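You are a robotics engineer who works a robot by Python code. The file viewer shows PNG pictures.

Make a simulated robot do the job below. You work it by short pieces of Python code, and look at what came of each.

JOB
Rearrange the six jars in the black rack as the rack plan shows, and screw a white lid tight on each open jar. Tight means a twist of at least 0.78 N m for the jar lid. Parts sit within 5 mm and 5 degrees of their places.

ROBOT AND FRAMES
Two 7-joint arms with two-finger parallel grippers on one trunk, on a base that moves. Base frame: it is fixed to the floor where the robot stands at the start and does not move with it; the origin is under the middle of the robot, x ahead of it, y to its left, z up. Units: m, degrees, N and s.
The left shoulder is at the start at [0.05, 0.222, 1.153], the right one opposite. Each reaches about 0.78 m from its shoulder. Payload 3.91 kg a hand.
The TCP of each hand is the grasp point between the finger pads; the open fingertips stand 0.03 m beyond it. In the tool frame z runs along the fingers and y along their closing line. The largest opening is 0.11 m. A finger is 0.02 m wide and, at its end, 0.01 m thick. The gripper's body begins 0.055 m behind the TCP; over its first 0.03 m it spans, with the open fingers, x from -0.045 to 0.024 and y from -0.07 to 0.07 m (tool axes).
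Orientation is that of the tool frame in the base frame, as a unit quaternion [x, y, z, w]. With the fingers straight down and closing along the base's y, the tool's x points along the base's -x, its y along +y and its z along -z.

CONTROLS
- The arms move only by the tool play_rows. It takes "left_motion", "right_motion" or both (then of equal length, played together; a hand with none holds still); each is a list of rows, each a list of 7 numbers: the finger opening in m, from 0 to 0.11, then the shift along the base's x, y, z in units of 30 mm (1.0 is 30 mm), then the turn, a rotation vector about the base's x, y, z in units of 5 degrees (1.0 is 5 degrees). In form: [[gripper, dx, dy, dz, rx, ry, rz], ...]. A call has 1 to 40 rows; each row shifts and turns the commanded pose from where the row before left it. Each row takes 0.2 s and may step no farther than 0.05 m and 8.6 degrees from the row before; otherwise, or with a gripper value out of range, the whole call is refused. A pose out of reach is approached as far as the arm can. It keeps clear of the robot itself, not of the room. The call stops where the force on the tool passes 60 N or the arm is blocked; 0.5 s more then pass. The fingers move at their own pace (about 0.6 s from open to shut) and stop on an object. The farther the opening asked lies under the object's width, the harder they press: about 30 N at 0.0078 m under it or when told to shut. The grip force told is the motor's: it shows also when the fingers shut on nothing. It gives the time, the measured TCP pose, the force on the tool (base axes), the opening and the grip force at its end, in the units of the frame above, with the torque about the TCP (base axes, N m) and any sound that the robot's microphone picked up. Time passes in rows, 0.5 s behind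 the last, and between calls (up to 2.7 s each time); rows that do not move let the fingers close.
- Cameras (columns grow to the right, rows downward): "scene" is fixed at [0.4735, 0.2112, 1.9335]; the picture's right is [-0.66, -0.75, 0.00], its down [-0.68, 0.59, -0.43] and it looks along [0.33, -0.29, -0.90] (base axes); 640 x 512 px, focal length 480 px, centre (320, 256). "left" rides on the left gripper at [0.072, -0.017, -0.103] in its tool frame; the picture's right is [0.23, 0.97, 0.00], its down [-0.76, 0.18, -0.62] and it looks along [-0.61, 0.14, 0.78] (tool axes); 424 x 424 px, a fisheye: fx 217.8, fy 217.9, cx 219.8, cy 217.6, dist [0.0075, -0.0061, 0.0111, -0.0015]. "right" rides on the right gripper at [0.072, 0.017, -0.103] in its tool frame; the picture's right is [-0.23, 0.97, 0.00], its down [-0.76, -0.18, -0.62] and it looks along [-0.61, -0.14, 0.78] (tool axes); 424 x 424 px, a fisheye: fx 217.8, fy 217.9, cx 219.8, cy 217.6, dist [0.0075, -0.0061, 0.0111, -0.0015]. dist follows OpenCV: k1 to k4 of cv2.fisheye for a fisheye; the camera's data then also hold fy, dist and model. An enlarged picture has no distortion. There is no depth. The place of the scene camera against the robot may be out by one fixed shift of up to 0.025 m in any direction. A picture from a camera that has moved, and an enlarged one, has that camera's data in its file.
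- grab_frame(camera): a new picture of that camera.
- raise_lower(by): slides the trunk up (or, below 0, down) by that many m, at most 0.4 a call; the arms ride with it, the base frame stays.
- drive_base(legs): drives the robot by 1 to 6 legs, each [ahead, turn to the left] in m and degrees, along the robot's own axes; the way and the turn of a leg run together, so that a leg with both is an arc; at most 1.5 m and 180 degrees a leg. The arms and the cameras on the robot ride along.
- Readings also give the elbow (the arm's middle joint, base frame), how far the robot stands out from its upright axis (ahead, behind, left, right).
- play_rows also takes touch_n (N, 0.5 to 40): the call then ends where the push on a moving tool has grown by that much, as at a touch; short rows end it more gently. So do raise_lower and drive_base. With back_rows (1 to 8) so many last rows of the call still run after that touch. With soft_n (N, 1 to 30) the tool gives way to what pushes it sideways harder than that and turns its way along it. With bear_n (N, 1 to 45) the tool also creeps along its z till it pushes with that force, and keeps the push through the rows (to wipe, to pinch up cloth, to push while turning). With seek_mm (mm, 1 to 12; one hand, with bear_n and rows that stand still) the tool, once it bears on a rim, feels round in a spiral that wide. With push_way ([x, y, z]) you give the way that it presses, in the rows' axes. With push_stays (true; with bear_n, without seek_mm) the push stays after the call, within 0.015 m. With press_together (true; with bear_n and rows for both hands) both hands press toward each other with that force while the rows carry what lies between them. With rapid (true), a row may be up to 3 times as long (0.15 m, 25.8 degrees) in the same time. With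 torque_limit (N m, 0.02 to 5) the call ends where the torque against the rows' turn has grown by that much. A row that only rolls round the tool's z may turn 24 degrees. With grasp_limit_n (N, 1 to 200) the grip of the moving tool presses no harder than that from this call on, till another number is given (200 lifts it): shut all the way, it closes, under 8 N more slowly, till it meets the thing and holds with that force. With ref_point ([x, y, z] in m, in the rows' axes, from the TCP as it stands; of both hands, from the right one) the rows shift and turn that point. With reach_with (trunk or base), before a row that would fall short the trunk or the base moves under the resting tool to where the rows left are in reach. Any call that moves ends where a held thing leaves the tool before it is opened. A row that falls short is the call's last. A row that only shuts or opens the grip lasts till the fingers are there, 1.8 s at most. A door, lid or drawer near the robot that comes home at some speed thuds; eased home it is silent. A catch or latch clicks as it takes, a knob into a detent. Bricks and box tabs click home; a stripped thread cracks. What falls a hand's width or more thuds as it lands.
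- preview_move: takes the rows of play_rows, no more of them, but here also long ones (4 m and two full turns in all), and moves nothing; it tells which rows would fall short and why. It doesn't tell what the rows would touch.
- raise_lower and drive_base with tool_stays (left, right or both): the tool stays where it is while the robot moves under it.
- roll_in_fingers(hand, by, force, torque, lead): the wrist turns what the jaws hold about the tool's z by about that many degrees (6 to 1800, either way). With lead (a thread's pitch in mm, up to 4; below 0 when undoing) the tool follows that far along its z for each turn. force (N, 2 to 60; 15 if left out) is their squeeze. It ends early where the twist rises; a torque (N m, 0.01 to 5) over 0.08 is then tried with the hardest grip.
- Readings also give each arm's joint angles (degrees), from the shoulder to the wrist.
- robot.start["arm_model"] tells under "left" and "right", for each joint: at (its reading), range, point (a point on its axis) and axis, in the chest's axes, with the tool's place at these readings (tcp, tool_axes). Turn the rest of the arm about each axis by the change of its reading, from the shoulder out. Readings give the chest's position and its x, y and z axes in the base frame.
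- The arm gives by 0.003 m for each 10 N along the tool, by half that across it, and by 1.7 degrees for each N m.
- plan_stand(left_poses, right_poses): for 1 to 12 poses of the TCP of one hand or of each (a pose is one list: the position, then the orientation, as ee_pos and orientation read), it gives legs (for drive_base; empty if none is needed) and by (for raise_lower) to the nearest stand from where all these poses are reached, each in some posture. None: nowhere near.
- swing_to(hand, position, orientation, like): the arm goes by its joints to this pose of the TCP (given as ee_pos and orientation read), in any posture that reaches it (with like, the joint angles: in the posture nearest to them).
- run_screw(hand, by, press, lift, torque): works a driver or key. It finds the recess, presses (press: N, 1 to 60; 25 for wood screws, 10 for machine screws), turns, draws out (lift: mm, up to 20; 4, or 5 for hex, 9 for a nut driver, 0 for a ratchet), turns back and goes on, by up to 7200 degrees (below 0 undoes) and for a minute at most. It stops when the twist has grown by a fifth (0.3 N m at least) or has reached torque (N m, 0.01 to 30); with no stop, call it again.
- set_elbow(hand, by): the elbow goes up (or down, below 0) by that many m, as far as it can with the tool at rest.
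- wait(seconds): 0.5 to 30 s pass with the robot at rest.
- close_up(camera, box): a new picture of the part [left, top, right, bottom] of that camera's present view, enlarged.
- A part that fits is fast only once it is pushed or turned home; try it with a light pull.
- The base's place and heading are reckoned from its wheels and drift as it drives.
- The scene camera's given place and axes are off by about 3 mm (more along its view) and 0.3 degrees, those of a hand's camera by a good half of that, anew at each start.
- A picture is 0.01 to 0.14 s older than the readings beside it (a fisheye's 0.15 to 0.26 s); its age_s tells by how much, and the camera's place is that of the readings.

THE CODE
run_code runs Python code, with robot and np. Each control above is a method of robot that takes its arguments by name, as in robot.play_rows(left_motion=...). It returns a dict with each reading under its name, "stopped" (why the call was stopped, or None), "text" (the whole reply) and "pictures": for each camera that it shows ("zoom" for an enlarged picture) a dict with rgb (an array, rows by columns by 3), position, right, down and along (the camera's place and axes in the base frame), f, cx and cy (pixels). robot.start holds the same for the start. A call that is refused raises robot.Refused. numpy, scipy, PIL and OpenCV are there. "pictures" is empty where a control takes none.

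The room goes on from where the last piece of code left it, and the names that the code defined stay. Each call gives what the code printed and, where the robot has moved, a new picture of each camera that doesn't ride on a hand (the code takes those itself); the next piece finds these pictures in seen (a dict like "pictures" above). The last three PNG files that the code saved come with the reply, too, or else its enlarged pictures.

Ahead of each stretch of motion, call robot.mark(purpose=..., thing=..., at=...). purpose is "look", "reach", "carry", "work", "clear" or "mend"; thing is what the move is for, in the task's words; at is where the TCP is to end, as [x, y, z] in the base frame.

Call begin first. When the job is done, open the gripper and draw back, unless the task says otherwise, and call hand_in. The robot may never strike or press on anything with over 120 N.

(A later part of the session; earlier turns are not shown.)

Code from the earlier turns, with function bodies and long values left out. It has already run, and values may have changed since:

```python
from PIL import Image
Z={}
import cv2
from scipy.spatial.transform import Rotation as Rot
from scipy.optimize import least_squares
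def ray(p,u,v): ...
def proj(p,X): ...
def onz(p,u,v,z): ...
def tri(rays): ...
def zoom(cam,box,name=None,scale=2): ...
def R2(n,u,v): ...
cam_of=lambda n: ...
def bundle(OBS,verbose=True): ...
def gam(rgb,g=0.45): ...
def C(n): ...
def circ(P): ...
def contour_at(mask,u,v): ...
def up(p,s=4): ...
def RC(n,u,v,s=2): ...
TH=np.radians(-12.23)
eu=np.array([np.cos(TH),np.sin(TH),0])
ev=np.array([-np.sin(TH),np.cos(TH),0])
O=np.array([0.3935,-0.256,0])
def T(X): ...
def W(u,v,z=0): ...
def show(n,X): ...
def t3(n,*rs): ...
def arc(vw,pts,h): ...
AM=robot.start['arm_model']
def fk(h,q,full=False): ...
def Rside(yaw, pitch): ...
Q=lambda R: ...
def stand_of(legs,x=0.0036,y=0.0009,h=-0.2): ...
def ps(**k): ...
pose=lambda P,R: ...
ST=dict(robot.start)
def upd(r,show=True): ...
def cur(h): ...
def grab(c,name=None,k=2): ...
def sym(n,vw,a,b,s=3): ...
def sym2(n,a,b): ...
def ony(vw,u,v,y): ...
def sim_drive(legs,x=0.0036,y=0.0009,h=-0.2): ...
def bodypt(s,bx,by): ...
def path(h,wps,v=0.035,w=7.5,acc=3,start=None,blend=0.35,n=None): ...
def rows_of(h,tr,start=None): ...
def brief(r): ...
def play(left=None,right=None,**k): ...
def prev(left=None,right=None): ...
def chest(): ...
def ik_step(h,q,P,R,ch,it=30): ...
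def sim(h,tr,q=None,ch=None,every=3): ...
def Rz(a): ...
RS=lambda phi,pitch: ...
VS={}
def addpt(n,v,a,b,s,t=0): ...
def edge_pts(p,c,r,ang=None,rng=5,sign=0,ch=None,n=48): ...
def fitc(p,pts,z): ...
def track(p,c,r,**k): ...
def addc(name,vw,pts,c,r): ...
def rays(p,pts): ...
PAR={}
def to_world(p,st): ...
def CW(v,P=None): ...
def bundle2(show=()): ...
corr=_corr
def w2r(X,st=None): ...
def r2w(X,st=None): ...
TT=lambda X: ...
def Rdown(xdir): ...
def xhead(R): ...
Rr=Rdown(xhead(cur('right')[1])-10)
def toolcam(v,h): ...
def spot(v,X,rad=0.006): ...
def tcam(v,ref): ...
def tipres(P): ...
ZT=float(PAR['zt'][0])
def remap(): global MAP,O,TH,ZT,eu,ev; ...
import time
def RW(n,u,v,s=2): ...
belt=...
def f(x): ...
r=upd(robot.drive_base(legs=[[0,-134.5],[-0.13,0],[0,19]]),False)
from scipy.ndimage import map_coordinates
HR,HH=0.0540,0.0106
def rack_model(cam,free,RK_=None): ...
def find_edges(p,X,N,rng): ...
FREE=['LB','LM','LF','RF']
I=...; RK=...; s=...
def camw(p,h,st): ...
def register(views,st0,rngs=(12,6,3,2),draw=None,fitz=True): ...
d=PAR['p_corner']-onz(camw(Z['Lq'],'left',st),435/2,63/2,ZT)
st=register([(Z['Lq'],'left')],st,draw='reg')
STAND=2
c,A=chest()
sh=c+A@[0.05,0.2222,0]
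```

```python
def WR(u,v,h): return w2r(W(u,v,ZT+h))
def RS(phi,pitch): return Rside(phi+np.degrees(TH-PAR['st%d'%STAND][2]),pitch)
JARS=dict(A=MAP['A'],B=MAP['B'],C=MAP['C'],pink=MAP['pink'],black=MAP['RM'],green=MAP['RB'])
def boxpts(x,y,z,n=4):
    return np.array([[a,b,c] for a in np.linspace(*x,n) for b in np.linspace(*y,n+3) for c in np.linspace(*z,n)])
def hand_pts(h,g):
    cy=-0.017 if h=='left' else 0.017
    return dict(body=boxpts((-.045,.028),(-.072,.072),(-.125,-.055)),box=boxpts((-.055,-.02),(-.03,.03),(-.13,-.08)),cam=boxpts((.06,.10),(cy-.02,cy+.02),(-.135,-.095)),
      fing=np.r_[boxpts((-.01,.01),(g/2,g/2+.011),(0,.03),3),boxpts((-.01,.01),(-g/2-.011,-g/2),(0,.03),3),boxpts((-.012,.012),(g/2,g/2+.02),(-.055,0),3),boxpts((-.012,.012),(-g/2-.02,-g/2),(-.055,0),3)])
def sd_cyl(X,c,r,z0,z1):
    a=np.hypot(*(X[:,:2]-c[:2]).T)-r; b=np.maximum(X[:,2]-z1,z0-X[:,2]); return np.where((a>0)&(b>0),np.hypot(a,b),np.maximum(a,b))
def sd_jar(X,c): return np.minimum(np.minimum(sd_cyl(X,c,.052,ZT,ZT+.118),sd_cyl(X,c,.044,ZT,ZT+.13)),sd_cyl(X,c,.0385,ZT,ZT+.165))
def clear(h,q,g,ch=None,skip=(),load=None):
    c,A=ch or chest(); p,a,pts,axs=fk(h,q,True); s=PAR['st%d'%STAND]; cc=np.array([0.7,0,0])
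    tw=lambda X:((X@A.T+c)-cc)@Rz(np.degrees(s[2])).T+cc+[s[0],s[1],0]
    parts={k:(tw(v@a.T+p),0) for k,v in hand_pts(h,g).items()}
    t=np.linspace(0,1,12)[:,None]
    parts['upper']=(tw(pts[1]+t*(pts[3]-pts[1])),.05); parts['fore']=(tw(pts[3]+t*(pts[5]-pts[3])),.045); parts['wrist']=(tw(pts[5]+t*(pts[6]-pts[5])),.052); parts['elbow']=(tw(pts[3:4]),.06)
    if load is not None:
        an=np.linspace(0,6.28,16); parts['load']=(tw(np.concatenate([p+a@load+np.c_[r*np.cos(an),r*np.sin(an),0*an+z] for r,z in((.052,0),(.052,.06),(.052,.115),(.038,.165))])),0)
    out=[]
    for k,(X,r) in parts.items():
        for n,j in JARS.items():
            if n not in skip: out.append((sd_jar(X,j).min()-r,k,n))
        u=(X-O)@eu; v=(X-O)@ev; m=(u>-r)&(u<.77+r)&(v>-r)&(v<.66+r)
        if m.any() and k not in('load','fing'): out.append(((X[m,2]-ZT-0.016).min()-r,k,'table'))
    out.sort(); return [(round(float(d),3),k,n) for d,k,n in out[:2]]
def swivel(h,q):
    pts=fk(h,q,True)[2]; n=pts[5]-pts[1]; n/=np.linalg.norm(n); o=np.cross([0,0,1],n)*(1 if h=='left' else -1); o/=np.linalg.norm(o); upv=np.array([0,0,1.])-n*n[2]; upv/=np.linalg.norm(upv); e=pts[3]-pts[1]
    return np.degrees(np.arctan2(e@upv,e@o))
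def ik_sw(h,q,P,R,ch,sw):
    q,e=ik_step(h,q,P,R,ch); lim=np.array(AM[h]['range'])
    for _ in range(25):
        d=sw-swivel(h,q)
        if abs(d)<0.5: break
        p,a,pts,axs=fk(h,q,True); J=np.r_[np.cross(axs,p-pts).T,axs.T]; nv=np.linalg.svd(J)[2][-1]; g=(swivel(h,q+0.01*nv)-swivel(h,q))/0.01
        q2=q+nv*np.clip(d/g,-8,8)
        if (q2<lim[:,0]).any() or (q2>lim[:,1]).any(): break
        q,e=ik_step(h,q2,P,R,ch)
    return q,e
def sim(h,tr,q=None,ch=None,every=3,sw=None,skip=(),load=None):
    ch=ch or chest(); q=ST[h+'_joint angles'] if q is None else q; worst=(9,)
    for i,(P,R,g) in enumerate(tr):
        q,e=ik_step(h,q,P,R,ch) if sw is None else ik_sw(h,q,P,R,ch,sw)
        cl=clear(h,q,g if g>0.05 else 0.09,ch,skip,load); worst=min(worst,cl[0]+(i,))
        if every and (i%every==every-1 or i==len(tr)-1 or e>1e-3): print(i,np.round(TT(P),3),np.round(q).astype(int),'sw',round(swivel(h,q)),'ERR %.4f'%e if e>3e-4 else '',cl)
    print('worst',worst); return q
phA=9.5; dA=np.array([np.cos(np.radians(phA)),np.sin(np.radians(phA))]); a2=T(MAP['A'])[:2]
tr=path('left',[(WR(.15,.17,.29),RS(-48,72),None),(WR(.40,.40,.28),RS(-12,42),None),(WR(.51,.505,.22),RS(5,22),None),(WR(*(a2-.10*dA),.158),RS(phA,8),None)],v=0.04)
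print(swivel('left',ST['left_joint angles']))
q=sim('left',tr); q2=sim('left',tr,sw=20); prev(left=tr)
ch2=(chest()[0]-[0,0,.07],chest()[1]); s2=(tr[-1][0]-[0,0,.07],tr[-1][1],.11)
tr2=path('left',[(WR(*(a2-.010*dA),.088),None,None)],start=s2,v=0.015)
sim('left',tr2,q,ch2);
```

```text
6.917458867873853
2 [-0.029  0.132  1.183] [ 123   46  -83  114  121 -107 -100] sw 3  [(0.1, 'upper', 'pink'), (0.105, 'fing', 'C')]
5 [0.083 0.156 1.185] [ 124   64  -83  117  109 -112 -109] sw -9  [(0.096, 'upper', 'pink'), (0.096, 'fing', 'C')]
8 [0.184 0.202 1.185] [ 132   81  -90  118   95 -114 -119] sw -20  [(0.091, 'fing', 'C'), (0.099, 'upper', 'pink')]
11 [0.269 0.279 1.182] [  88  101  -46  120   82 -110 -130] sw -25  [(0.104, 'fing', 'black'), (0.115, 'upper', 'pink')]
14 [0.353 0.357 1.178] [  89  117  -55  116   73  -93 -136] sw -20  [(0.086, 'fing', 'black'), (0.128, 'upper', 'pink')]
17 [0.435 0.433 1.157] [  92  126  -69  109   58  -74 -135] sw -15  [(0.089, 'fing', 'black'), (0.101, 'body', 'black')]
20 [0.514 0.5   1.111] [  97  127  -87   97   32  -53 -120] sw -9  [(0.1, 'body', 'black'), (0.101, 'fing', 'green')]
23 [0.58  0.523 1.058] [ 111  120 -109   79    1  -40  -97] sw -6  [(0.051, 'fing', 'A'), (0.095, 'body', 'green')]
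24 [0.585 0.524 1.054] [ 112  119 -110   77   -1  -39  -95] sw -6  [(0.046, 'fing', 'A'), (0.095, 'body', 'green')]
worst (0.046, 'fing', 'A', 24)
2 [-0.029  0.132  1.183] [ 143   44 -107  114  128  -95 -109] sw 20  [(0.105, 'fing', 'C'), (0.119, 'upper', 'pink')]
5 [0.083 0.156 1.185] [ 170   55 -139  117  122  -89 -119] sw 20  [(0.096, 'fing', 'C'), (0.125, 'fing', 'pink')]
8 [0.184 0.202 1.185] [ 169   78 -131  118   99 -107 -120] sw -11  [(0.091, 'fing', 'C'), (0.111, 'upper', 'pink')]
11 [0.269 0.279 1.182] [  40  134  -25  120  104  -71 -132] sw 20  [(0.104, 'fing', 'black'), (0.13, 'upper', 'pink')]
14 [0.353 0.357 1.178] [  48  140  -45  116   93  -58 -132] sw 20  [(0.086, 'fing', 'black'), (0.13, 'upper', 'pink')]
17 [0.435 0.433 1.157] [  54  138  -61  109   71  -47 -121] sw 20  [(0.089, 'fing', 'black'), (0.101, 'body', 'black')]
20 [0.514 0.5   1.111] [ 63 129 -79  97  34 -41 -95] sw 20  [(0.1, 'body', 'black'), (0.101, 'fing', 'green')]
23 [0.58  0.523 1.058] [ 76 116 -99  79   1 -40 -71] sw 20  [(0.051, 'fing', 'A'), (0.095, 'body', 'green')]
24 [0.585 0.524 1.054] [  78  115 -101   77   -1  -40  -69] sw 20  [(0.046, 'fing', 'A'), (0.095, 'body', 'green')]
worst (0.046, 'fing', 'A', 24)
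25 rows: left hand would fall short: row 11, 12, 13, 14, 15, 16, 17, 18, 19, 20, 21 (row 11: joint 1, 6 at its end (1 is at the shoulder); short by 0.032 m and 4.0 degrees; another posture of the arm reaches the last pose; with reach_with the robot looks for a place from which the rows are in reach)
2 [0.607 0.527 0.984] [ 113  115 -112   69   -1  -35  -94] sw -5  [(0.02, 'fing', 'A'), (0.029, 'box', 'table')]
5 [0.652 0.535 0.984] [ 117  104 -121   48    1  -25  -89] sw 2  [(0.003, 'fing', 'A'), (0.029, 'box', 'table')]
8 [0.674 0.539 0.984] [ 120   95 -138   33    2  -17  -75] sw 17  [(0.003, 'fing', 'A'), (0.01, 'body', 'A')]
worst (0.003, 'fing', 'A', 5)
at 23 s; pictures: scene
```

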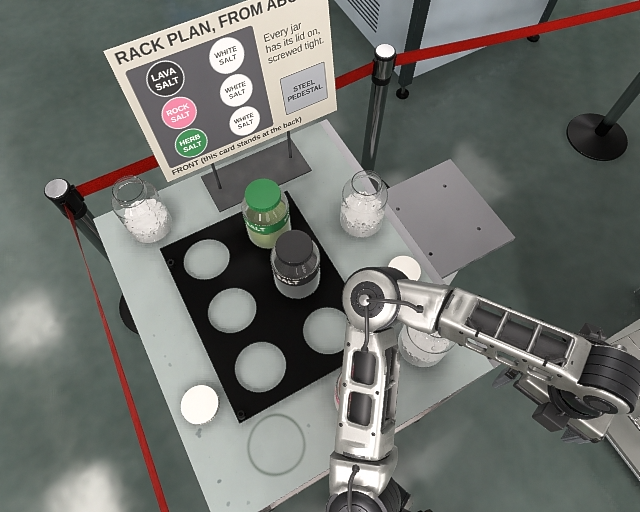

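```python
for qq in ([104.2,32.9,-63.7,112.9,-63.6,115.1,-91.1],[94.0,40.4,-92.9,106.8,-87.1,88.9,-103.7],[90.3,40.4,-96.7,106.7,-91.9,83.5,-103.6],[109.7,37.3,-84.3,98.0,-71.6,104.5,-106.2]): print(round(swivel('right',qq),1))
def ik_all(h,P,R,ch,sw):
    """analytic: all solutions for one swivel angle"""
    c,A=ch; Pc=A.T@(P-c); Rc=A.T@R; sg=1 if h=='left' else -1; S=np.array([.05,sg*.2222,0]); Wp=Pc-0.19*Rc[:,2]; d=np.linalg.norm(Wp-S)
    l1,l2=np.hypot(.02,.2976),np.hypot(.02,.288)
    if d>l1+l2: return []
    n=(Wp-S)/d; o=np.cross([0,0,1],n)*sg; o/=np.linalg.norm(o); u_=np.array([0,0,1.])-n*n[2]; u_/=np.linalg.norm(u_); e=np.cos(np.radians(sw))*o+np.sin(np.radians(sw))*u_
    j4=180-np.degrees(np.arccos((l1*l1+l2*l2-d*d)/(2*l1*l2)))+np.degrees(np.arctan(.02/.2976)+np.arctan(.02/.288))
    pts=fk(h,[0,0,0,j4,0,0,0],True)[2]; n0=pts[5]-pts[1]; n0/=np.linalg.norm(n0); e0=pts[3]-pts[1]; e0-=n0*(e0@n0); e0/=np.linalg.norm(e0)
    Rs=np.c_[n,e,np.cross(n,e)]@np.c_[n0,e0,np.cross(n0,e0)].T; a,b,g=Rot.from_matrix(Rs).as_euler('YXZ',degrees=True); wrap=lambda x:(np.array(x)+180)%360-180; out=[]
    for a_,b_,g_ in((a,b,g),(a+180,180-b,g+180)):
        q=list(wrap([-a_,sg*b_,sg*g_]))+[j4]; R0=fk(h,[0]*7)[1]; R4=fk(h,q+[0,0,0])[1]@R0.T; x,y,z=Rot.from_matrix(R4.T@Rc@R0.T).as_euler('ZYZ',degrees=True)
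        for x_,y_,z_ in((x,y,z),(x+180,-y,z+180)):
            qq=np.r_[q,wrap([sg*x_,-y_,sg*z_])]; lim=np.array(AM[h]['range'])
            if (qq>=lim[:,0]).all() and (qq<=lim[:,1]).all(): out.append(qq)
    return out
def chat(hd,z):
    c=chest()[0].copy(); c[2]=z; return c,Rz(hd+np.degrees(TH-PAR['st%d'%STAND][2]))
def corridor(name,h,P,R,ch,sws=range(-30,131,20),**k):
    print(name)
    for sw in sws:
        for q in ik_all(h,P,R,ch,sw):
            if q[1]<90: print('   ',sw,np.round(q).astype(int),clear(h,q,0.11,ch,**k)[0])
sws=range(50,131,20)
corridor('pre hi','left',WR(*(a2-.10*dA),.158),RS(phA,8),chat(-69.8,1.155),sws)
corridor('grasp','left',WR(*(a2-.01*dA),.088),RS(phA,8),chat(-69.8,1.085),sws,skip='A')
corridor('back','left',WR(.50,.50,.158),RS(0,8),chat(-69.8,1.155),sws,skip='A')
corridor('back turned','left',WR(.50,.50,.158),RS(0,8),chat(-25,1.155),range(10,131,20),skip='A')
corridor('RF -70','left',WR(.243,.30,.14),RS(-50,8),chat(-69.8,1.155),range(10,131,20),skip='A')
corridor('RF -25','left',WR(.243,.30,.14),RS(-50,8),chat(-25,1.155),range(10,131,20),skip='A')
corridor('RF 25','left',WR(.243,.30,.088),RS(-50,8),chat(25,1.155),range(-10,131,20),skip='A')
```

```text
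-10.1
2.6
4.2
0.1
pre hi
    90 [161  59 112  77   0 -40   0] (0.046, 'fing', 'A')
    110 [140  55 113  77   1 -40  19] (0.046, 'fing', 'A')
    130 [122  50 112  77   1 -39  39] (0.046, 'fing', 'A')
grasp
    70 [145  81 146  33   2 -16 -21] (0.029, 'box', 'table')
    90 [129  76 142  33   1 -16  -1] (0.029, 'box', 'table')
    110 [116  72 136  33   0 -16  20] (0.029, 'box', 'table')
    130 [103  68 128  33  -1 -16  41] (0.029, 'box', 'table')
back
    110 [148  46 106 102 -12 -59  25] (0.084, 'body', 'black')
    130 [128  42 107 102  -9 -62  43] (0.084, 'body', 'black')
back turned
    10 [  88   54 -102   78    1  -47  -79] (0.084, 'body', 'black')
    30 [ 106   49 -132   78    5  -47  -62] (0.084, 'body', 'black')
    130 [110  -8 140  78  11 -35  32] (0.084, 'body', 'black')
RF -70
RF -25
    10 [  90   59 -109  122  -18  -39  -74] (-0.008, 'body', 'pink')
    10 [  90   59 -109  122  162   39  106] (-0.008, 'body', 'pink')
    30 [ 114   49 -139  122  -27  -46  -50] (-0.008, 'body', 'pink')
    30 [ 114   49 -139  122  153   46  130] (-0.008, 'body', 'pink')
RF 25
    -10 [ 71 -11 -94  64 -27  -2 -79] (-0.009, 'body', 'pink')
    -10 [ 71 -11 -94  64 153   2 101] (-0.009, 'body', 'pink')
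    10 [  81  -13 -109   64  -73  -11  -17] (-0.009, 'body', 'pink')
    10 [  81  -13 -109   64  107   11  163] (-0.009, 'body', 'pink')
    30 [  91  -18 -123   64  -68  -22   -4] (-0.009, 'body', 'pink')
at 23 s; pictures: none, as the robot has not moved
```

```python
sws=range(-40,11,10); HG=0.099; PG=10
corridor('pre','left',WR(*(a2-.10*dA),HG+.005),RS(phA,PG),chest(),sws)
corridor('grasp','left',WR(*(a2-.013*dA),HG),RS(phA,PG),chest(),sws,skip='A')
corridor('back','left',WR(.50,.50,HG+.03),RS(0,PG),chest(),sws,skip='A')
corridor('back -35','left',WR(.50,.50,HG+.03),RS(0,PG),chat(-35,1.155),sws,skip='A')
corridor('back turned','left',WR(.50,.50,HG+.03),RS(0,PG),chat(-5,1.155),sws,skip='A')
corridor('RF -5','left',WR(.24,.305,HG),RS(-72,PG),chat(-5,1.155),sws,skip='A')
def simswing(h,q0,q1,n=10,g=0.11,ch=None,**k):
    c,A=ch or chest()
    for t in np.linspace(0,1,n+1):
        q=np.array(q0)*(1-t)+np.array(q1)*t; p,a,pts,_=fk(h,q,True); print('  ',round(t,2),np.round(TT(c+A@p),3),'elb',np.round(TT(c+A@pts[3]),3),clear(h,q,g,ch,**k))
for sw in(0,-10):
    q1=[q for q in ik_all('left',WR(*(a2-.11*dA),HG+.02),RS(phA,PG),chest(),sw) if q[1]<90 and q[5]<0]
    if q1: print(sw,q1[0]); simswing('left',ST['left_joint angles'],q1[0])
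```

```text
pre
    -40 [ -29   50   61   73   -6  -35 -125] (0.022, 'elbow', 'table')
    -30 [ -37   53   60   73   -7  -35 -115] (0.036, 'fing', 'A')
    -20 [ -45   56   58   73   -7  -36 -104] (0.036, 'fing', 'A')
    -10 [-55  59  58  73  -7 -37 -94] (0.036, 'fing', 'A')
    0 [-65  62  59  73  -7 -38 -84] (0.036, 'fing', 'A')
grasp
    -40 [   3   70   34   25  -11  -11 -119] (0.043, 'box', 'table')
    -30 [   0   72   28   25  -12  -12 -108] (0.043, 'box', 'table')
    -20 [ -3  73  20  25 -12 -12 -98] (0.043, 'box', 'table')
    -10 [ -6  75  13  25 -12 -13 -88] (0.043, 'box', 'table')
    0 [ -7  78   4  25 -12 -13 -79] (0.043, 'box', 'table')
    10 [ -7  80  -5  25 -11 -14 -69] (0.043, 'box', 'table')
back
    -40 [ -39   37   70  100    8  -40 -138] (0.001, 'elbow', 'table')
    -30 [ -48   39   69  100    5  -39 -126] (0.03, 'elbow', 'table')
    -20 [ -57   42   69  100    1  -39 -113] (0.062, 'elbow', 'table')
back -35
    -40 [  27   50  -10   86   -7  -47 -124] (0.017, 'elbow', 'table')
    -30 [  30   56  -20   86   -6  -47 -115] (0.042, 'elbow', 'table')
    -20 [  35   62  -32   86   -5  -48 -105] (0.071, 'elbow', 'table')
    -10 [ 46  67 -49  86  -4 -49 -96] (0.073, 'box', 'table')
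    0 [ 62  71 -71  86  -3 -49 -87] (0.073, 'box', 'table')
    10 [ 82  71 -98  86  -2 -49 -78] (0.073, 'box', 'table')
back turned
    -40 [  67   10  -50   42  -13  -31 -116] (0.073, 'box', 'table')
    -30 [  70   12  -60   42  -10  -31 -109] (0.073, 'box', 'table')
    -20 [  73   14  -70   42   -6  -32 -102] (0.073, 'box', 'table')
    -10 [ 77  15 -81  42  -3 -32 -95] (0.073, 'box', 'table')
    0 [ 80  15 -91  42   0 -32 -89] (0.073, 'box', 'table')
    10 [  84   15 -101   42    4  -32  -82] (0.073, 'box', 'table')
RF -5
    -40 [ 47  24 -50  89  92 -32 137] (0.0, 'elbow', 'table')
    -40 [ 47  24 -50  89 -88  32 -43] (0.0, 'elbow', 'table')
    -30 [ 53  28 -60  89 101 -25 136] (0.019, 'fing', 'pink')
    -30 [ 53  28 -60  89 -79  25 -44] (0.019, 'fing', 'pink')
    -20 [ 60  31 -71  89 113 -18 130] (0.019, 'fing', 'pink')
    -20 [ 60  31 -71  89 -67  18 -50] (0.019, 'fing', 'pink')
    -10 [ 68  32 -82  89 135 -12 115] (0.019, 'fing', 'pink')
    -10 [ 68  32 -82  89 -45  12 -65] (0.019, 'fing', 'pink')
    0 [  76   32  -94   89   -3    9 -100] (0.019, 'fing', 'pink')
    10 [  84   31 -105   89 -139  -12   42] (0.019, 'fing', 'pink')
    10 [  84   31 -105   89   41   12 -138] (0.019, 'fing', 'pink')
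-10 [-58.3778  57.8065  62.2636  77.6118  -4.4711 -39.4487 -96.4971]
   0.0 [-0.084  0.121  1.184] elb [0.149 0.271 1.292] [(0.104, 'upper', 'pink'), (0.136, 'fing', 'C')]
   0.1 [-0.083  0.062  1.171] elb [0.167 0.252 1.222] [(0.076, 'upper', 'pink'), (0.111, 'elbow', 'pink')]
   0.2 [-0.051  0.004  1.152] elb [0.178 0.255 1.15 ] [(0.04, 'upper', 'pink'), (0.052, 'elbow', 'pink')]
   0.3 [ 0.016 -0.04   1.115] elb [0.182 0.279 1.084] [(-0.013, 'upper', 'pink'), (0.006, 'elbow', 'pink')]
   0.4 [ 0.114 -0.053  1.053] elb [0.179 0.319 1.029] [(-0.043, 'upper', 'pink'), (-0.016, 'elbow', 'pink')]
   0.5 [ 0.226 -0.019  0.976] elb [0.172 0.373 0.99 ] [(-0.018, 'upper', 'pink'), (-0.004, 'elbow', 'pink')]
   0.6 [0.336 0.066 0.905] elb [0.161 0.433 0.972] [(-0.019, 'body', 'table'), (-0.001, 'elbow', 'table')]
   0.7 [0.429 0.19  0.865] elb [0.15  0.493 0.973] [(-0.065, 'body', 'table'), (-0.044, 'wrist', 'black')]
   0.8 [0.499 0.327 0.872] elb [0.141 0.547 0.993] [(-0.067, 'body', 'table'), (-0.051, 'wrist', 'black')]
   0.9 [0.547 0.445 0.927] elb [0.134 0.589 1.028] [(-0.019, 'body', 'table'), (-0.006, 'box', 'table')]
   1.0 [0.575 0.522 1.015] elb [0.132 0.617 1.072] [(0.044, 'fing', 'A'), (0.063, 'box', 'table')]
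at 23 s; pictures: none, as the robot has not moved
```

```python
L1_,L2_=np.hypot(.02,.2976),np.hypot(.02,.288)
def circle_frame(h,P,R,ch):
    c,A=ch; sg=1 if h=='left' else -1; S=np.array([.05,sg*.2222,0]); Wp=A.T@(P-c-0.19*R[:,2]); n=(Wp-S)/np.linalg.norm(Wp-S)
    o=np.cross([0,0,1],n)*sg; o/=np.linalg.norm(o); u_=np.array([0,0,1.])-n*n[2]; return S,o,u_/np.linalg.norm(u_)
def sim2(h,tr,q=None,ch=None,every=3,skip=(),load=None,mode='near'):
    ch=ch or chest(); q=np.array(ST[h+'_joint angles'] if q is None else q); worst=(9,); sw0=swivel(h,q)
    for i,(P,R,g) in enumerate(tr):
        S,o,u_=circle_frame(h,P,R,ch); e=fk(h,q,True)[2][3]-S; sw=np.degrees(np.arctan2(e@u_,e@o)) if mode=='near' else sw0; sol=None
        for d in [0]+[s*k for k in range(2,50,2) for s in(1,-1)]:
            c_=[x for x in ik_all(h,P,R,ch,sw+d) if np.abs(x-q)[:4].max()<70]
            if c_: sol=min(c_,key=lambda x:np.abs(x-q).sum()); break
        if sol is None:
            if every: print(i,'NO SOLUTION',np.round(TT(P),3))
            return None,(-9,)
        jump=np.abs(sol-q).max(); q=sol; cl=clear(h,q,g if g>0.05 else 0.09,ch,skip,load); worst=min(worst,cl[0]+(i,))
        if every and (i%every==every-1 or i==len(tr)-1 or jump>30): print(i,np.round(TT(P),3),np.round(q).astype(int),'sw',round(swivel(h,q)),'JUMP' if jump>30 else '',cl)
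    if every: print('worst',worst)
    return q,worst
# test the 'nearest elbow' idea on the first move of the right arm
ch1=(np.array([0.1561,0.0507,1.1534]),Rz(35.38)); q0=[104.2,32.9,-63.7,112.9,-63.6,114.9,-91.1]
s0=(np.array([0.4835,0.1468,1.1666]),Rot.from_quat([-0.304,0.953,-0.001,0]).as_matrix(),.11)
t_=path('right',[([0.579,0.1788,1.06],Rr,0.10),([0.584,0.1788,0.975],Rr,0.096)],start=s0)
q,_=sim2('right',t_,q0,ch1,every=0); print(q,swivel('right',q))
t_=path('right',[([0.5865,0.1764,0.93],Rr,0.10)],start=t_[-1]); q,_=sim2('right',t_,q,ch1,every=0); print(q,swivel('right',q))
t_=path('right',[([0.5865,0.1764,1.13],Rr,0.10)],start=t_[-1]); q,_=sim2('right',t_,q,ch1,every=0); print(q,swivel('right',q))
```

```text
[ 105.2592   38.7587 -106.7785  106.765   -80.5395   79.9349 -104.586 ] 13.672644606366523
[ 105.0348   37.1454 -115.3486  106.4486  -82.635    71.3799 -104.5817] 19.364232457666063
[ 103.3716   36.2697  -75.8001   97.553   -75.5866  110.0969 -104.8041] -6.973448871753131
at 23 s; pictures: none, as the robot has not moved
```

```python
rng=np.random.default_rng(0); q0=np.array(ST['left_joint angles']); c,A=chest(); res=[]; t0=time.time()
Ppre=WR(*(a2-.10*dA),HG+.003); Rpre=RS(phA,PG)
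while time.time()-t0<35:
    x=[rng.uniform(.25,.55),rng.uniform(.1,.55),rng.uniform(.22,.42),rng.uniform(-50,10),rng.uniform(0,50),rng.uniform(-40,-10)]
    for q1 in ik_all('left',WR(*x[:3]),RS(x[3],x[4]),(c,A),x[5]):
        if q1[1]>84 or q1[5]>0 or q1[0]>60: continue
        w=9;Ps=[]
        for t in np.linspace(0,1,9):
            q=q0*(1-t)+q1*t; w=min(w,clear('left',q,.11)[0][0]); Ps.append(c+A@fk('left',q)[0])
            if w<0.03: break
        if w<0.03: continue
        Ps=np.array(Ps); Ln=np.linalg.norm(np.diff(Ps,axis=0),axis=1).sum()+np.linalg.norm(Ps[-1]-Ppre)
        res.append((w,Ln,min(Ps[0,2],Ps[-1,2])-Ps[:,2].min(),x,q1))
print(len(res))
res.sort(key=lambda r:-(min(r[0],0.06)-0.1*r[1]))
for r in res[:10]: print(r[0],round(r[1],3),round(r[2],3),np.round(r[3],2),np.round(r[4]))
```

```text
161
0.054 0.941 0.0 [  0.3    0.19   0.35 -29.06  31.8  -30.78] [  56.   84.  -11.  119.   52. -104. -128.]
0.054 0.941 0.022 [  0.37   0.23   0.3   -3.68  43.05 -27.99] [  59.   83.  -22.  105.   44. -113. -119.]
0.051 0.957 0.015 [  0.34   0.2    0.32 -11.67  28.76 -26.26] [  58.   80.  -23.  115.   34. -109. -120.]
0.045 0.913 0.03 [  0.31   0.21   0.29 -16.54  39.81 -28.06] [  47.   81.   -9.  119.   49. -113. -119.]
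0.048 0.956 0.008 [  0.31   0.16   0.32 -22.07  29.19 -29.08] [  60.   76.  -23.  117.   37. -106. -124.]
0.053 1.034 0.0 [  0.36   0.14   0.37 -42.08  20.88 -31.05] [  55.   84.  -14.  107.   51.  -78. -142.]
0.047 0.977 0.023 [  0.34   0.12   0.26 -23.19  28.97 -17.28] [  60.   79.  -38.  112.   34.  -91. -115.]
0.052 1.052 0.0 [  0.39   0.28   0.39   8.69  10.41 -26.98] [  53.   84.  -16.  111.   10. -109. -125.]
0.049 1.022 0.006 [  0.47   0.21   0.25 -15.38  48.81 -31.58] [  58.   79.  -24.   79.   47.  -92. -142.]
0.039 0.925 0.024 [  0.28   0.15   0.28 -26.95  34.77 -29.4 ] [  52.   74.  -17.  122.   42. -108. -122.]
at 23 s; pictures: none, as the robot has not moved
```

```python
HG=0.09; PG=8; DZ=0.13
Ppre=WR(*(a2-.10*dA),HG+DZ); Rpre=RS(phA,PG)
cands=[q for sw in np.arange(-10,15,0.5) for q in ik_all('left',Ppre,Rpre,chest(),sw) if q[1]>90 and q[5]<0]
q1=min(cands,key=lambda q:abs(q[0]-90)); print(q1,swivel('left',q1)); simswing('left',ST['left_joint angles'],q1)
```

```text
[ 89.8434 117.4958 -92.3467  78.5931  10.0514 -40.5568 -95.6659] 1.9849115505762738
   0.0 [-0.084  0.121  1.184] elb [0.149 0.271 1.292] [(0.104, 'upper', 'pink'), (0.136, 'fing', 'C')]
   0.1 [-0.029  0.069  1.181] elb [0.176 0.296 1.267] [(0.095, 'upper', 'pink'), (0.1, 'fing', 'C')]
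   0.2 [0.046 0.031 1.176] elb [0.198 0.326 1.243] [(0.071, 'fing', 'C'), (0.088, 'upper', 'pink')]
   0.3 [0.138 0.013 1.166] elb [0.213 0.36  1.219] [(0.07, 'fing', 'C'), (0.082, 'upper', 'pink')]
   0.4 [0.239 0.023 1.152] elb [0.222 0.396 1.198] [(0.08, 'upper', 'pink'), (0.098, 'body', 'C')]
   0.5 [0.339 0.061 1.136] elb [0.224 0.435 1.18 ] [(0.047, 'fing', 'B'), (0.083, 'upper', 'pink')]
   0.6 [0.428 0.126 1.12 ] elb [0.219 0.475 1.166] [(0.039, 'fing', 'B'), (0.062, 'body', 'black')]
   0.7 [0.501 0.213 1.109] elb [0.209 0.515 1.156] [(-0.003, 'fing', 'green'), (0.016, 'body', 'black')]
   0.8 [0.552 0.313 1.104] elb [0.192 0.554 1.151] [(0.028, 'body', 'green'), (0.034, 'fing', 'green')]
   0.9 [0.579 0.419 1.107] elb [0.169 0.59  1.151] [(0.031, 'body', 'green'), (0.057, 'box', 'green')]
   1.0 [0.585 0.524 1.116] elb [0.142 0.623 1.155] [(0.066, 'fing', 'A'), (0.11, 'body', 'green')]
at 23 s; pictures: none, as the robot has not moved
```

```python
for x in [(.52,.49,.28,2,20),(.55,.515,.28,8,10),(.50,.46,.28,-5,25)]:
    cands=[q for sw in np.arange(-35,15,0.5) for q in ik_all('left',WR(*x[:3]),RS(*x[3:]),chest(),sw) if q[1]>90 and q[5]<0]
    q1=min(cands,key=lambda q:abs(q[0]-88)); print(x,q1,swivel('left',q1)); simswing('left',ST['left_joint angles'],q1)
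```

```text
(0.52, 0.49, 0.28, 2, 20) [  88.2978  124.1974  -73.3561   94.0223   41.2483  -54.2222 -127.2086] -10.010126287081208
   0.0 [-0.084  0.121  1.184] elb [0.149 0.271 1.292] [(0.104, 'upper', 'pink'), (0.136, 'fing', 'C')]
   0.1 [-0.036  0.085  1.185] elb [0.178 0.299 1.266] [(0.095, 'upper', 'pink'), (0.104, 'fing', 'C')]
   0.2 [0.025 0.059 1.183] elb [0.2   0.332 1.241] [(0.077, 'fing', 'C'), (0.088, 'upper', 'pink')]
   0.3 [0.099 0.047 1.178] elb [0.215 0.37  1.217] [(0.064, 'fing', 'C'), (0.083, 'upper', 'pink')]
   0.4 [0.182 0.053 1.17 ] elb [0.223 0.41  1.195] [(0.082, 'upper', 'pink'), (0.083, 'fing', 'C')]
   0.5 [0.266 0.081 1.161] elb [0.222 0.453 1.178] [(0.087, 'upper', 'pink'), (0.115, 'fing', 'B')]
   0.6 [0.347 0.131 1.151] elb [0.214 0.496 1.165] [(0.078, 'fing', 'B'), (0.081, 'fing', 'black')]
   0.7 [0.417 0.202 1.145] elb [0.199 0.539 1.157] [(0.049, 'fing', 'black'), (0.062, 'body', 'black')]
   0.8 [0.471 0.289 1.145] elb [0.177 0.579 1.155] [(0.044, 'fing', 'green'), (0.07, 'body', 'black')]
   0.9 [0.507 0.388 1.155] elb [0.149 0.616 1.158] [(0.08, 'fing', 'green'), (0.092, 'body', 'black')]
   1.0 [0.52  0.49  1.176] elb [0.116 0.647 1.166] [(0.13, 'upper', 'pink'), (0.133, 'fing', 'green')]
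(0.55, 0.515, 0.28, 8, 10) [  88.2543  122.3867  -79.3932   88.6778   23.1821  -47.9925 -112.1035] -6.011972617708814
   0.0 [-0.084  0.121  1.184] elb [0.149 0.271 1.292] [(0.104, 'upper', 'pink'), (0.136, 'fing', 'C')]
   0.1 [-0.033  0.078  1.184] elb [0.177 0.298 1.266] [(0.095, 'upper', 'pink'), (0.102, 'fing', 'C')]
   0.2 [0.036 0.045 1.182] elb [0.2   0.33  1.241] [(0.075, 'fing', 'C'), (0.088, 'upper', 'pink')]
   0.3 [0.119 0.031 1.176] elb [0.215 0.367 1.217] [(0.067, 'fing', 'C'), (0.082, 'upper', 'pink')]
   0.4 [0.211 0.04  1.167] elb [0.222 0.406 1.196] [(0.081, 'upper', 'pink'), (0.104, 'fing', 'C')]
   0.5 [0.304 0.073 1.156] elb [0.223 0.448 1.178] [(0.084, 'fing', 'B'), (0.086, 'upper', 'pink')]
   0.6 [0.389 0.132 1.147] elb [0.216 0.491 1.165] [(0.062, 'fing', 'B'), (0.075, 'fing', 'black')]
   0.7 [0.461 0.212 1.141] elb [0.202 0.532 1.157] [(0.034, 'fing', 'green'), (0.049, 'body', 'black')]
   0.8 [0.513 0.308 1.143] elb [0.181 0.572 1.154] [(0.048, 'fing', 'green'), (0.065, 'box', 'black')]
   0.9 [0.543 0.411 1.155] elb [0.155 0.609 1.156] [(0.086, 'body', 'green'), (0.089, 'fing', 'green')]
   1.0 [0.55  0.515 1.176] elb [0.124 0.641 1.163] [(0.128, 'fing', 'A'), (0.129, 'upper', 'pink')]
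(0.5, 0.46, 0.28, -5, 25) [  87.8614  124.3788  -70.1969   96.9947   51.4306  -56.6368 -135.2151] -11.509236258204899
   0.0 [-0.084  0.121  1.184] elb [0.149 0.271 1.292] [(0.104, 'upper', 'pink'), (0.136, 'fing', 'C')]
   0.1 [-0.039  0.089  1.185] elb [0.178 0.299 1.266] [(0.095, 'upper', 'pink'), (0.105, 'fing', 'C')]
   0.2 [0.018 0.066 1.184] elb [0.2   0.332 1.24 ] [(0.078, 'fing', 'C'), (0.088, 'upper', 'pink')]
   0.3 [0.087 0.054 1.179] elb [0.215 0.37  1.217] [(0.064, 'fing', 'C'), (0.083, 'upper', 'pink')]
   0.4 [0.163 0.06  1.172] elb [0.223 0.411 1.195] [(0.072, 'fing', 'C'), (0.082, 'upper', 'pink')]
   0.5 [0.242 0.084 1.163] elb [0.222 0.454 1.178] [(0.087, 'upper', 'pink'), (0.123, 'fing', 'C')]
   0.6 [0.319 0.128 1.154] elb [0.214 0.497 1.165] [(0.088, 'fing', 'B'), (0.092, 'fing', 'black')]
   0.7 [0.387 0.191 1.148] elb [0.199 0.54  1.158] [(0.048, 'fing', 'black'), (0.068, 'body', 'black')]
   0.8 [0.443 0.271 1.148] elb [0.177 0.58  1.156] [(0.047, 'fing', 'green'), (0.067, 'fing', 'black')]
   0.9 [0.481 0.363 1.157] elb [0.148 0.616 1.159] [(0.08, 'fing', 'green'), (0.094, 'body', 'black')]
   1.0 [0.5   0.46  1.176] elb [0.115 0.648 1.168] [(0.112, 'fing', 'green'), (0.12, 'body', 'black')]
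at 23 s; pictures: none, as the robot has not moved
```

```python
x=(.52,.495,.29,3,20)
cands=[q for sw in np.arange(-35,15,0.5) for q in ik_all('left',WR(*x[:3]),RS(*x[3:]),chest(),sw) if q[1]>90 and q[5]<0]
q1=min(cands,key=lambda q:abs(q[0]-89))
fl=lambda v:[float(a) for a in v]
def swing(h,P,R,like):
    r=upd(robot.swing_to(hand=h,position=fl(P),orientation=Q(R),like=fl(like)),False); brief(r); return r
robot.mark(purpose='reach',thing='far open jar of white salt',at=fl(WR(*(a2-.01*dA),HG)))
r=swing('left',WR(*x[:3]),RS(*x[3:]),q1)
print(q1)
if r['stopped'] is None and np.abs(np.array(ST['left_joint angles'])-q1).max()<20:
    r=upd(robot.raise_lower(by=-0.125),False); brief(r); print(r['stands out'])
p=grab('left','Lr'); st=register([(p,'left')],PAR['st2'],draw='Lr')
```

```text
t 26.6 stopped None chest [0.1835, 0.1801, 1.1555]
  left [1.0072 0.1218 1.1869] T [0.5199 0.4945 1.1869] F [-1.1, 0.1, 0.0] M [-0.01, -0.03, -0.02] gap 0.1101 0.1 
     q [84.6, 124.3, -70.1, 92.7, 43.2, -54.5, -127.2] elb T [0.1127 0.644  1.1753]
  right [ 0.1019 -0.2596  1.1295] T [-0.2906 -0.0605  1.1295] F [-0.6, -0.1, -0.4] M [-0.01, -0.05, 0.02] gap 0.0743 29.7 
     q [109.8, 37.3, -84.5, 97.9, -71.6, 104.4, -106.2] elb T [-0.5635 -0.0143  1.2405]
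  > stops so far: 1
[  88.9294  123.708   -71.582    93.291    41.5876  -56.2221 -128.8846]
t 28.8 stopped None chest [0.1816, 0.1786, 1.0303]
  left [1.0066 0.1216 1.0621] T [0.5194 0.4942 1.0621] F [0.3, 0.8, 0.2] M [-0.02, -0.01, 0.0] gap 0.1101 0.0 
     q [84.5, 124.3, -70.5, 92.9, 42.9, -54.4, -126.6] elb T [0.114  0.647  1.0549]
  right [ 0.1025 -0.2606  1.0066] T [-0.2898 -0.0614  1.0066] F [-1.5, -0.6, -0.5] M [-0.03, 0.02, 0.0] gap 0.0743 29.8 
     q [109.3, 37.3, -84.0, 98.0, -72.0, 104.6, -106.1] elb T [-0.5626 -0.0127  1.1153]
  > stops so far: 1
[0.47, 0.293, 0.856, 0.45]
reg [-0.0053 -0.0014 -0.0109  0.0021] +- [0.0015 0.0014 0.0036 0.0023] n 37 inl 36 med 0.06
at 29 s; pictures: scene, Lr.png
```

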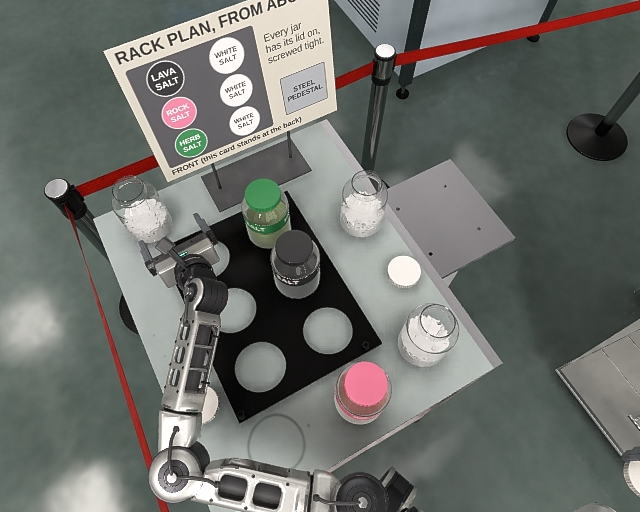

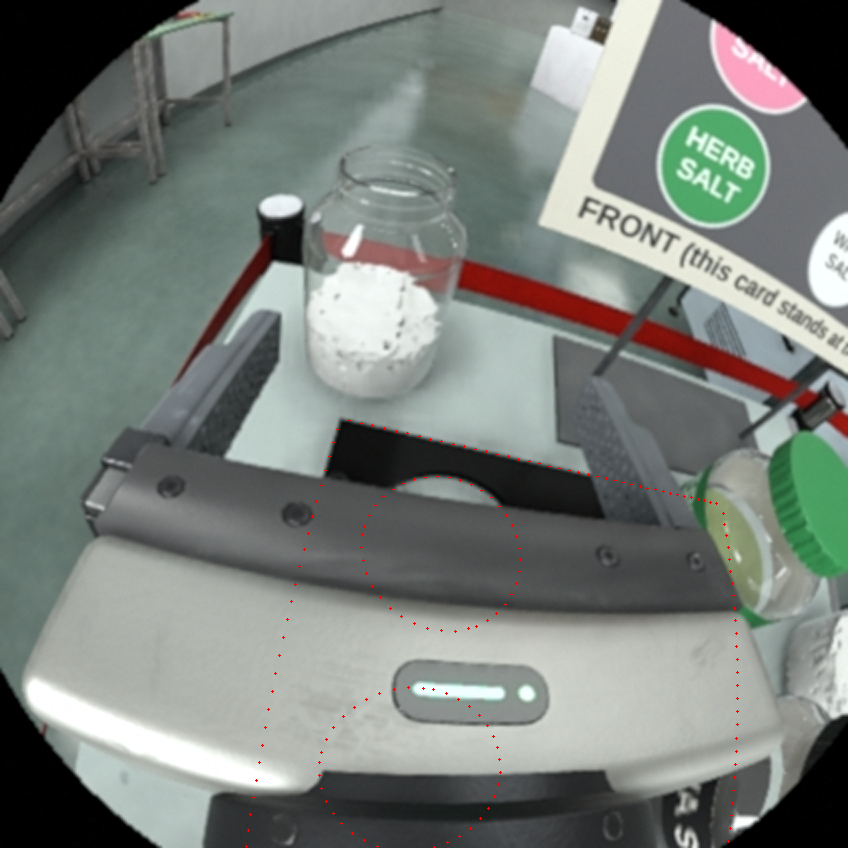

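```python
PAR['st2']=st[:3]
def drawc(im,p,c,r,k,col=(255,0,0),n=60):
    a=np.linspace(0,2*np.pi,n,endpoint=False)
    for x in proj(p,c+r*np.c_[np.cos(a),np.sin(a),0*a]):
        if np.abs(x).max()<3000: cv2.circle(im,(int(x[0]*k*16-8),int(x[1]*k*16-8)),20,col,-1,cv2.LINE_AA,4)
def overlay(p,cs,name,k=3):
    im=cv2.resize(p['rgb'],None,fx=k,fy=k,interpolation=cv2.INTER_CUBIC)
    for c,r in cs: drawc(im,p,c,r,k)
    Image.fromarray(im).save(name+'.png')
ez=np.array([0,0,1.])
def jarc(c): return [(c,0.0515),(c+.115*ez,.052),(c+.159*ez,.0335)]
p=corr(zoom('left',[130,65,270,205]),PAR['left']); Z['Lr1']=p
overlay(p,jarc(w2r(MAP['A'])-st[3]*ez),'ov')
```

```text
at 29 s; pictures: ov.png
```

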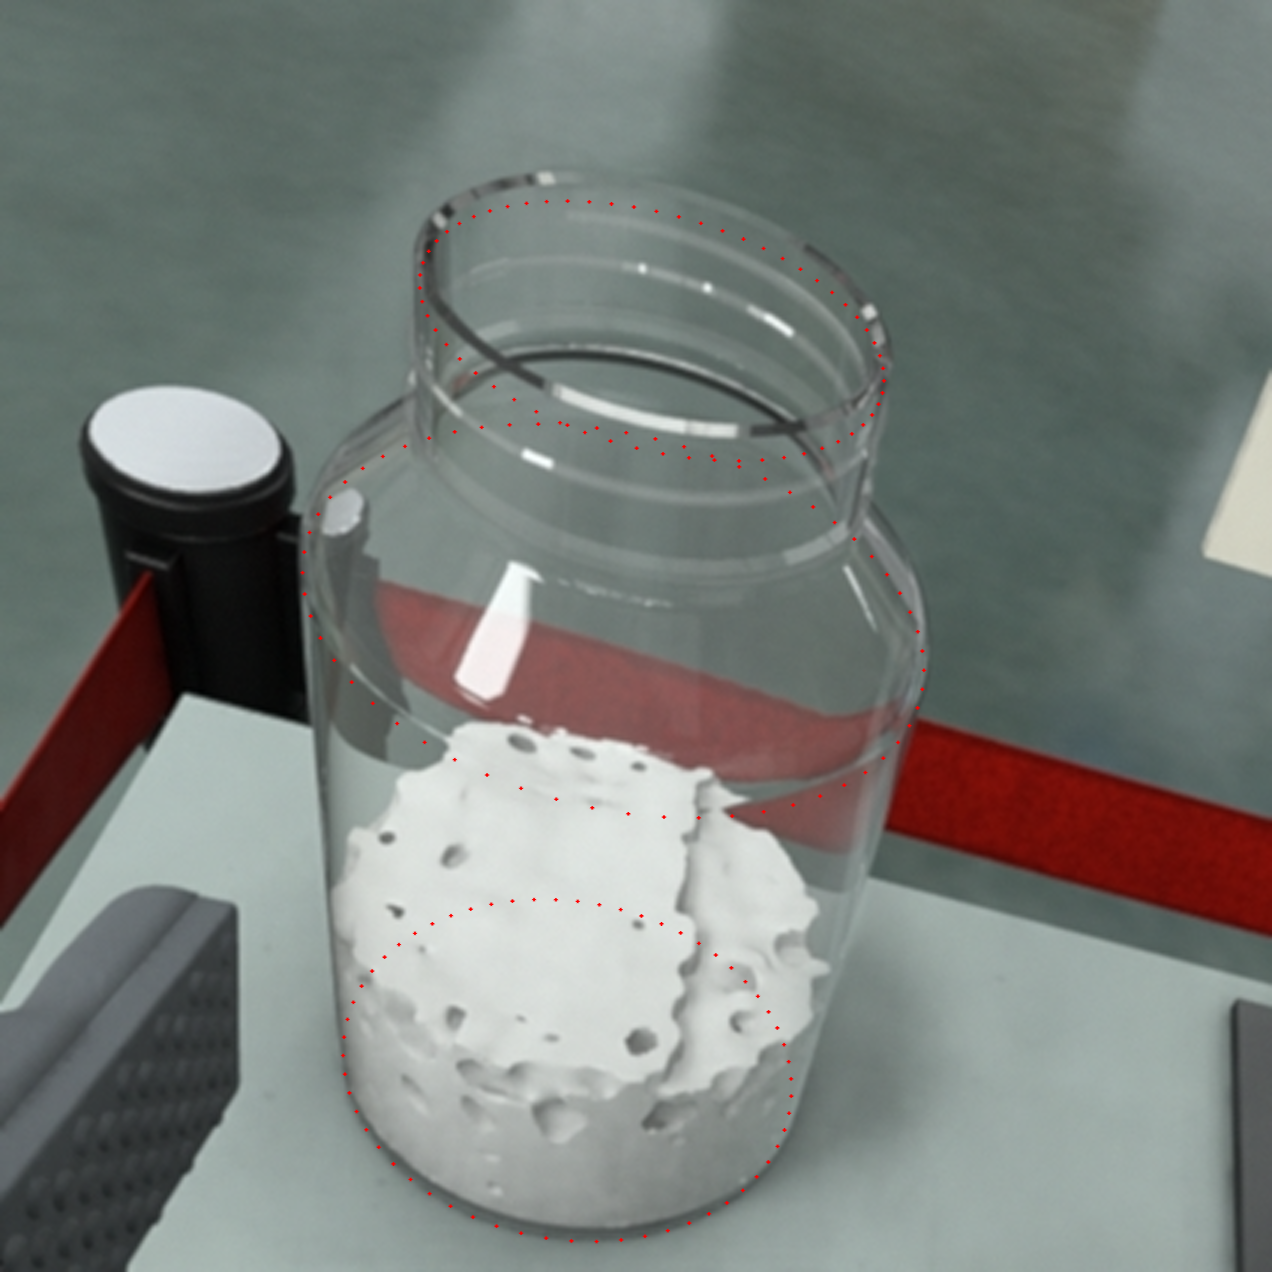

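```python
def sil_res(p,pts,c,r):
    out=[]
    for q in pts:
        o,d=ray(p,*q); d2=d[:2]/np.linalg.norm(d[:2]); w=c[:2]-o[:2]; out.append(abs(d2[0]*w[1]-d2[1]*w[0])-r)
    return np.array(out)
print('scene',sil_res(C('ja'),np.array([(247,460),(300,578),(400,708),(500,832),(797,330),(880,490),(930,585)])/2,MAP['A'],0))
print('sceneB',sil_res(C('b'),np.array([(652,250),(645,330),(641,390),(920,270),(903,360),(893,410)])/2,MAP['B'],0))
sp=np.array([(300,560),(316,770),(329,900),(340,1030),(930,650),(902,780),(868,895),(803,1105)])/3
rp=np.array([(414,275),(437,212),(545,171),(700,190),(810,243),(875,310),(891,360),(865,408),(775,438),(690,434),(555,397),(470,343)])/3
p=Z['Lr1']; A0=w2r(MAP['A']); print(A0,sil_res(p,sp,A0,0))
for h in(.157,.159,.161,.163): print(h,fitc(p,rp,ZT+h))
bp=np.array([(350,1095),(400,1165),(480,1218),(590,1240),(690,1222),(760,1176),(790,1130)])/3
print(fitc(p,bp,ZT))
for n,a,b in [('h1',(640,1041),(778,684)),('h2',(455,855),(494,613)),('h3',(387,838),(433,667)),('h4',(638,925),(692,580))]:
    o,d=ray(C('ja'),b[0]/2,b[1]/2); print(n,tri([ray(p,a[0]/3,a[1]/3),(w2r(o),w2r(o+d)-w2r(o))]))
```

```text
scene [0.0469 0.0518 0.0512 0.0498 0.0515 0.0509 0.0506]
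sceneB [0.0523 0.0524 0.0519 0.0509 0.0528 0.0538]
[1.1784 0.1302 0.8965] [0.0522 0.0523 0.0519 0.0517 0.0511 0.0531 0.0535 0.0538]
0.157 (array([1.1861, 0.1299]), np.float64(0.035456336660553395), np.float64(0.0005520339385641203))
0.159 (array([1.1817, 0.1302]), np.float64(0.03482454359888845), np.float64(0.0005421752095136908))
0.161 (array([1.1773, 0.1305]), np.float64(0.03419276408311835), np.float64(0.0005323176189429829))
0.163 (array([1.1729, 0.1308]), np.float64(0.03356099922162155), np.float64(0.0005224611557942229))
(array([1.1782, 0.1298]), np.float64(0.052149149145735624), np.float64(0.00018230991654565902))
h1 (array([1.1394, 0.1211, 0.9453]), [np.float64(3.438007286704507e-05), np.float64(3.438007286701719e-05)])
h2 (array([1.1981, 0.157 , 0.9338]), [np.float64(0.0018691059434243972), np.float64(0.0018691059434242352)])
h3 (array([1.1878, 0.1716, 0.9447]), [np.float64(0.00017049162302179677), np.float64(0.00017049162302174082)])
h4 (array([1.1726, 0.1211, 0.9433]), [np.float64(5.219369656307525e-05), np.float64(5.219369656307885e-05)])
at 29 s; pictures: none, as the robot has not moved
```

```python
Aj=np.array([1.178,0.1301,ZT]); RA=RS(phA,PG); dirA=np.r_[RA[:2,2]/np.linalg.norm(RA[:2,2]),0]
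tr=path('left',[(Aj-0.11*dirA+(HG+.012)*ez,RA,0.11),(Aj-0.068*dirA+HG*ez,RA,0.11)],v=0.02)
tr2=path('left',[(Aj-0.010*dirA+HG*ez,RA,0.11)],start=tr[-1],v=0.012,acc=2)
sim('left',tr+tr2)
if prev(left=tr+tr2):
    play(left=tr)
    p=corr(zoom('left',[80,20,380,280]),PAR['left']); Z['Ls1']=p
    def jarc(c): return [(c,0.052),(c+.115*ez,.0525),(c+.161*ez,.034)]
    overlay(p,jarc(Aj)+[(Aj+HG*ez,.0525)],'ov')
```

```text
2 [0.535 0.505 1.042] [  87  123  -77   90   34  -50 -120] sw -6  [(0.07, 'upper', 'table'), (0.071, 'elbow', 'table')]
5 [0.574 0.52  1.004] [  93  118  -90   81   14  -43 -104] sw -3  [(0.044, 'fing', 'A'), (0.05, 'box', 'table')]
8 [0.613 0.528 0.987] [ 95 112 -95  67  11 -35 -99] sw -1  [(0.016, 'fing', 'A'), (0.032, 'box', 'table')]
11 [0.628 0.531 0.986] [  95  109  -96   61   12  -32 -100] sw 0  [(0.009, 'fing', 'A'), (0.031, 'box', 'table')]
14 [0.662 0.537 0.986] [  94  100  -97   42   16  -23 -102] sw 3  [(0.003, 'fing', 'A'), (0.022, 'body', 'A')]
16 [0.673 0.538 0.986] [  93   95  -98   34   20  -18 -105] sw 5  [(0.003, 'fing', 'A'), (0.012, 'body', 'A')]
worst (0.003, 'fing', 'A', 13)
17 rows: every row is in reach
t 31.1 stopped None chest [0.1835, 0.181, 1.0278]
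  left [1.111  0.1318 0.9863] T [0.6173 0.5283 0.9863] F [0.0, -0.2, -0.6] M [-0.02, 0.01, 0.02] gap 0.1101 0.0 
     q [92.9, 110.7, -94.3, 65.5, 11.2, -34.4, -98.5] elb T [0.1638 0.6005 1.0216]
  right [ 0.1013 -0.2605  1.0054] T [-0.2934 -0.0582  1.0054] F [0.2, -1.1, 0.3] M [-0.02, -0.01, 0.02] gap 0.0743 30.1 
     q [109.5, 37.2, -83.8, 97.7, -71.7, 104.9, -106.2] elb T [-0.5669 -0.0083  1.1114]
  > left joints allow a turn about the tool's z of: [230.0, -320.0]
  > stops so far: 1
at 31 s; pictures: scene, ov.png
```

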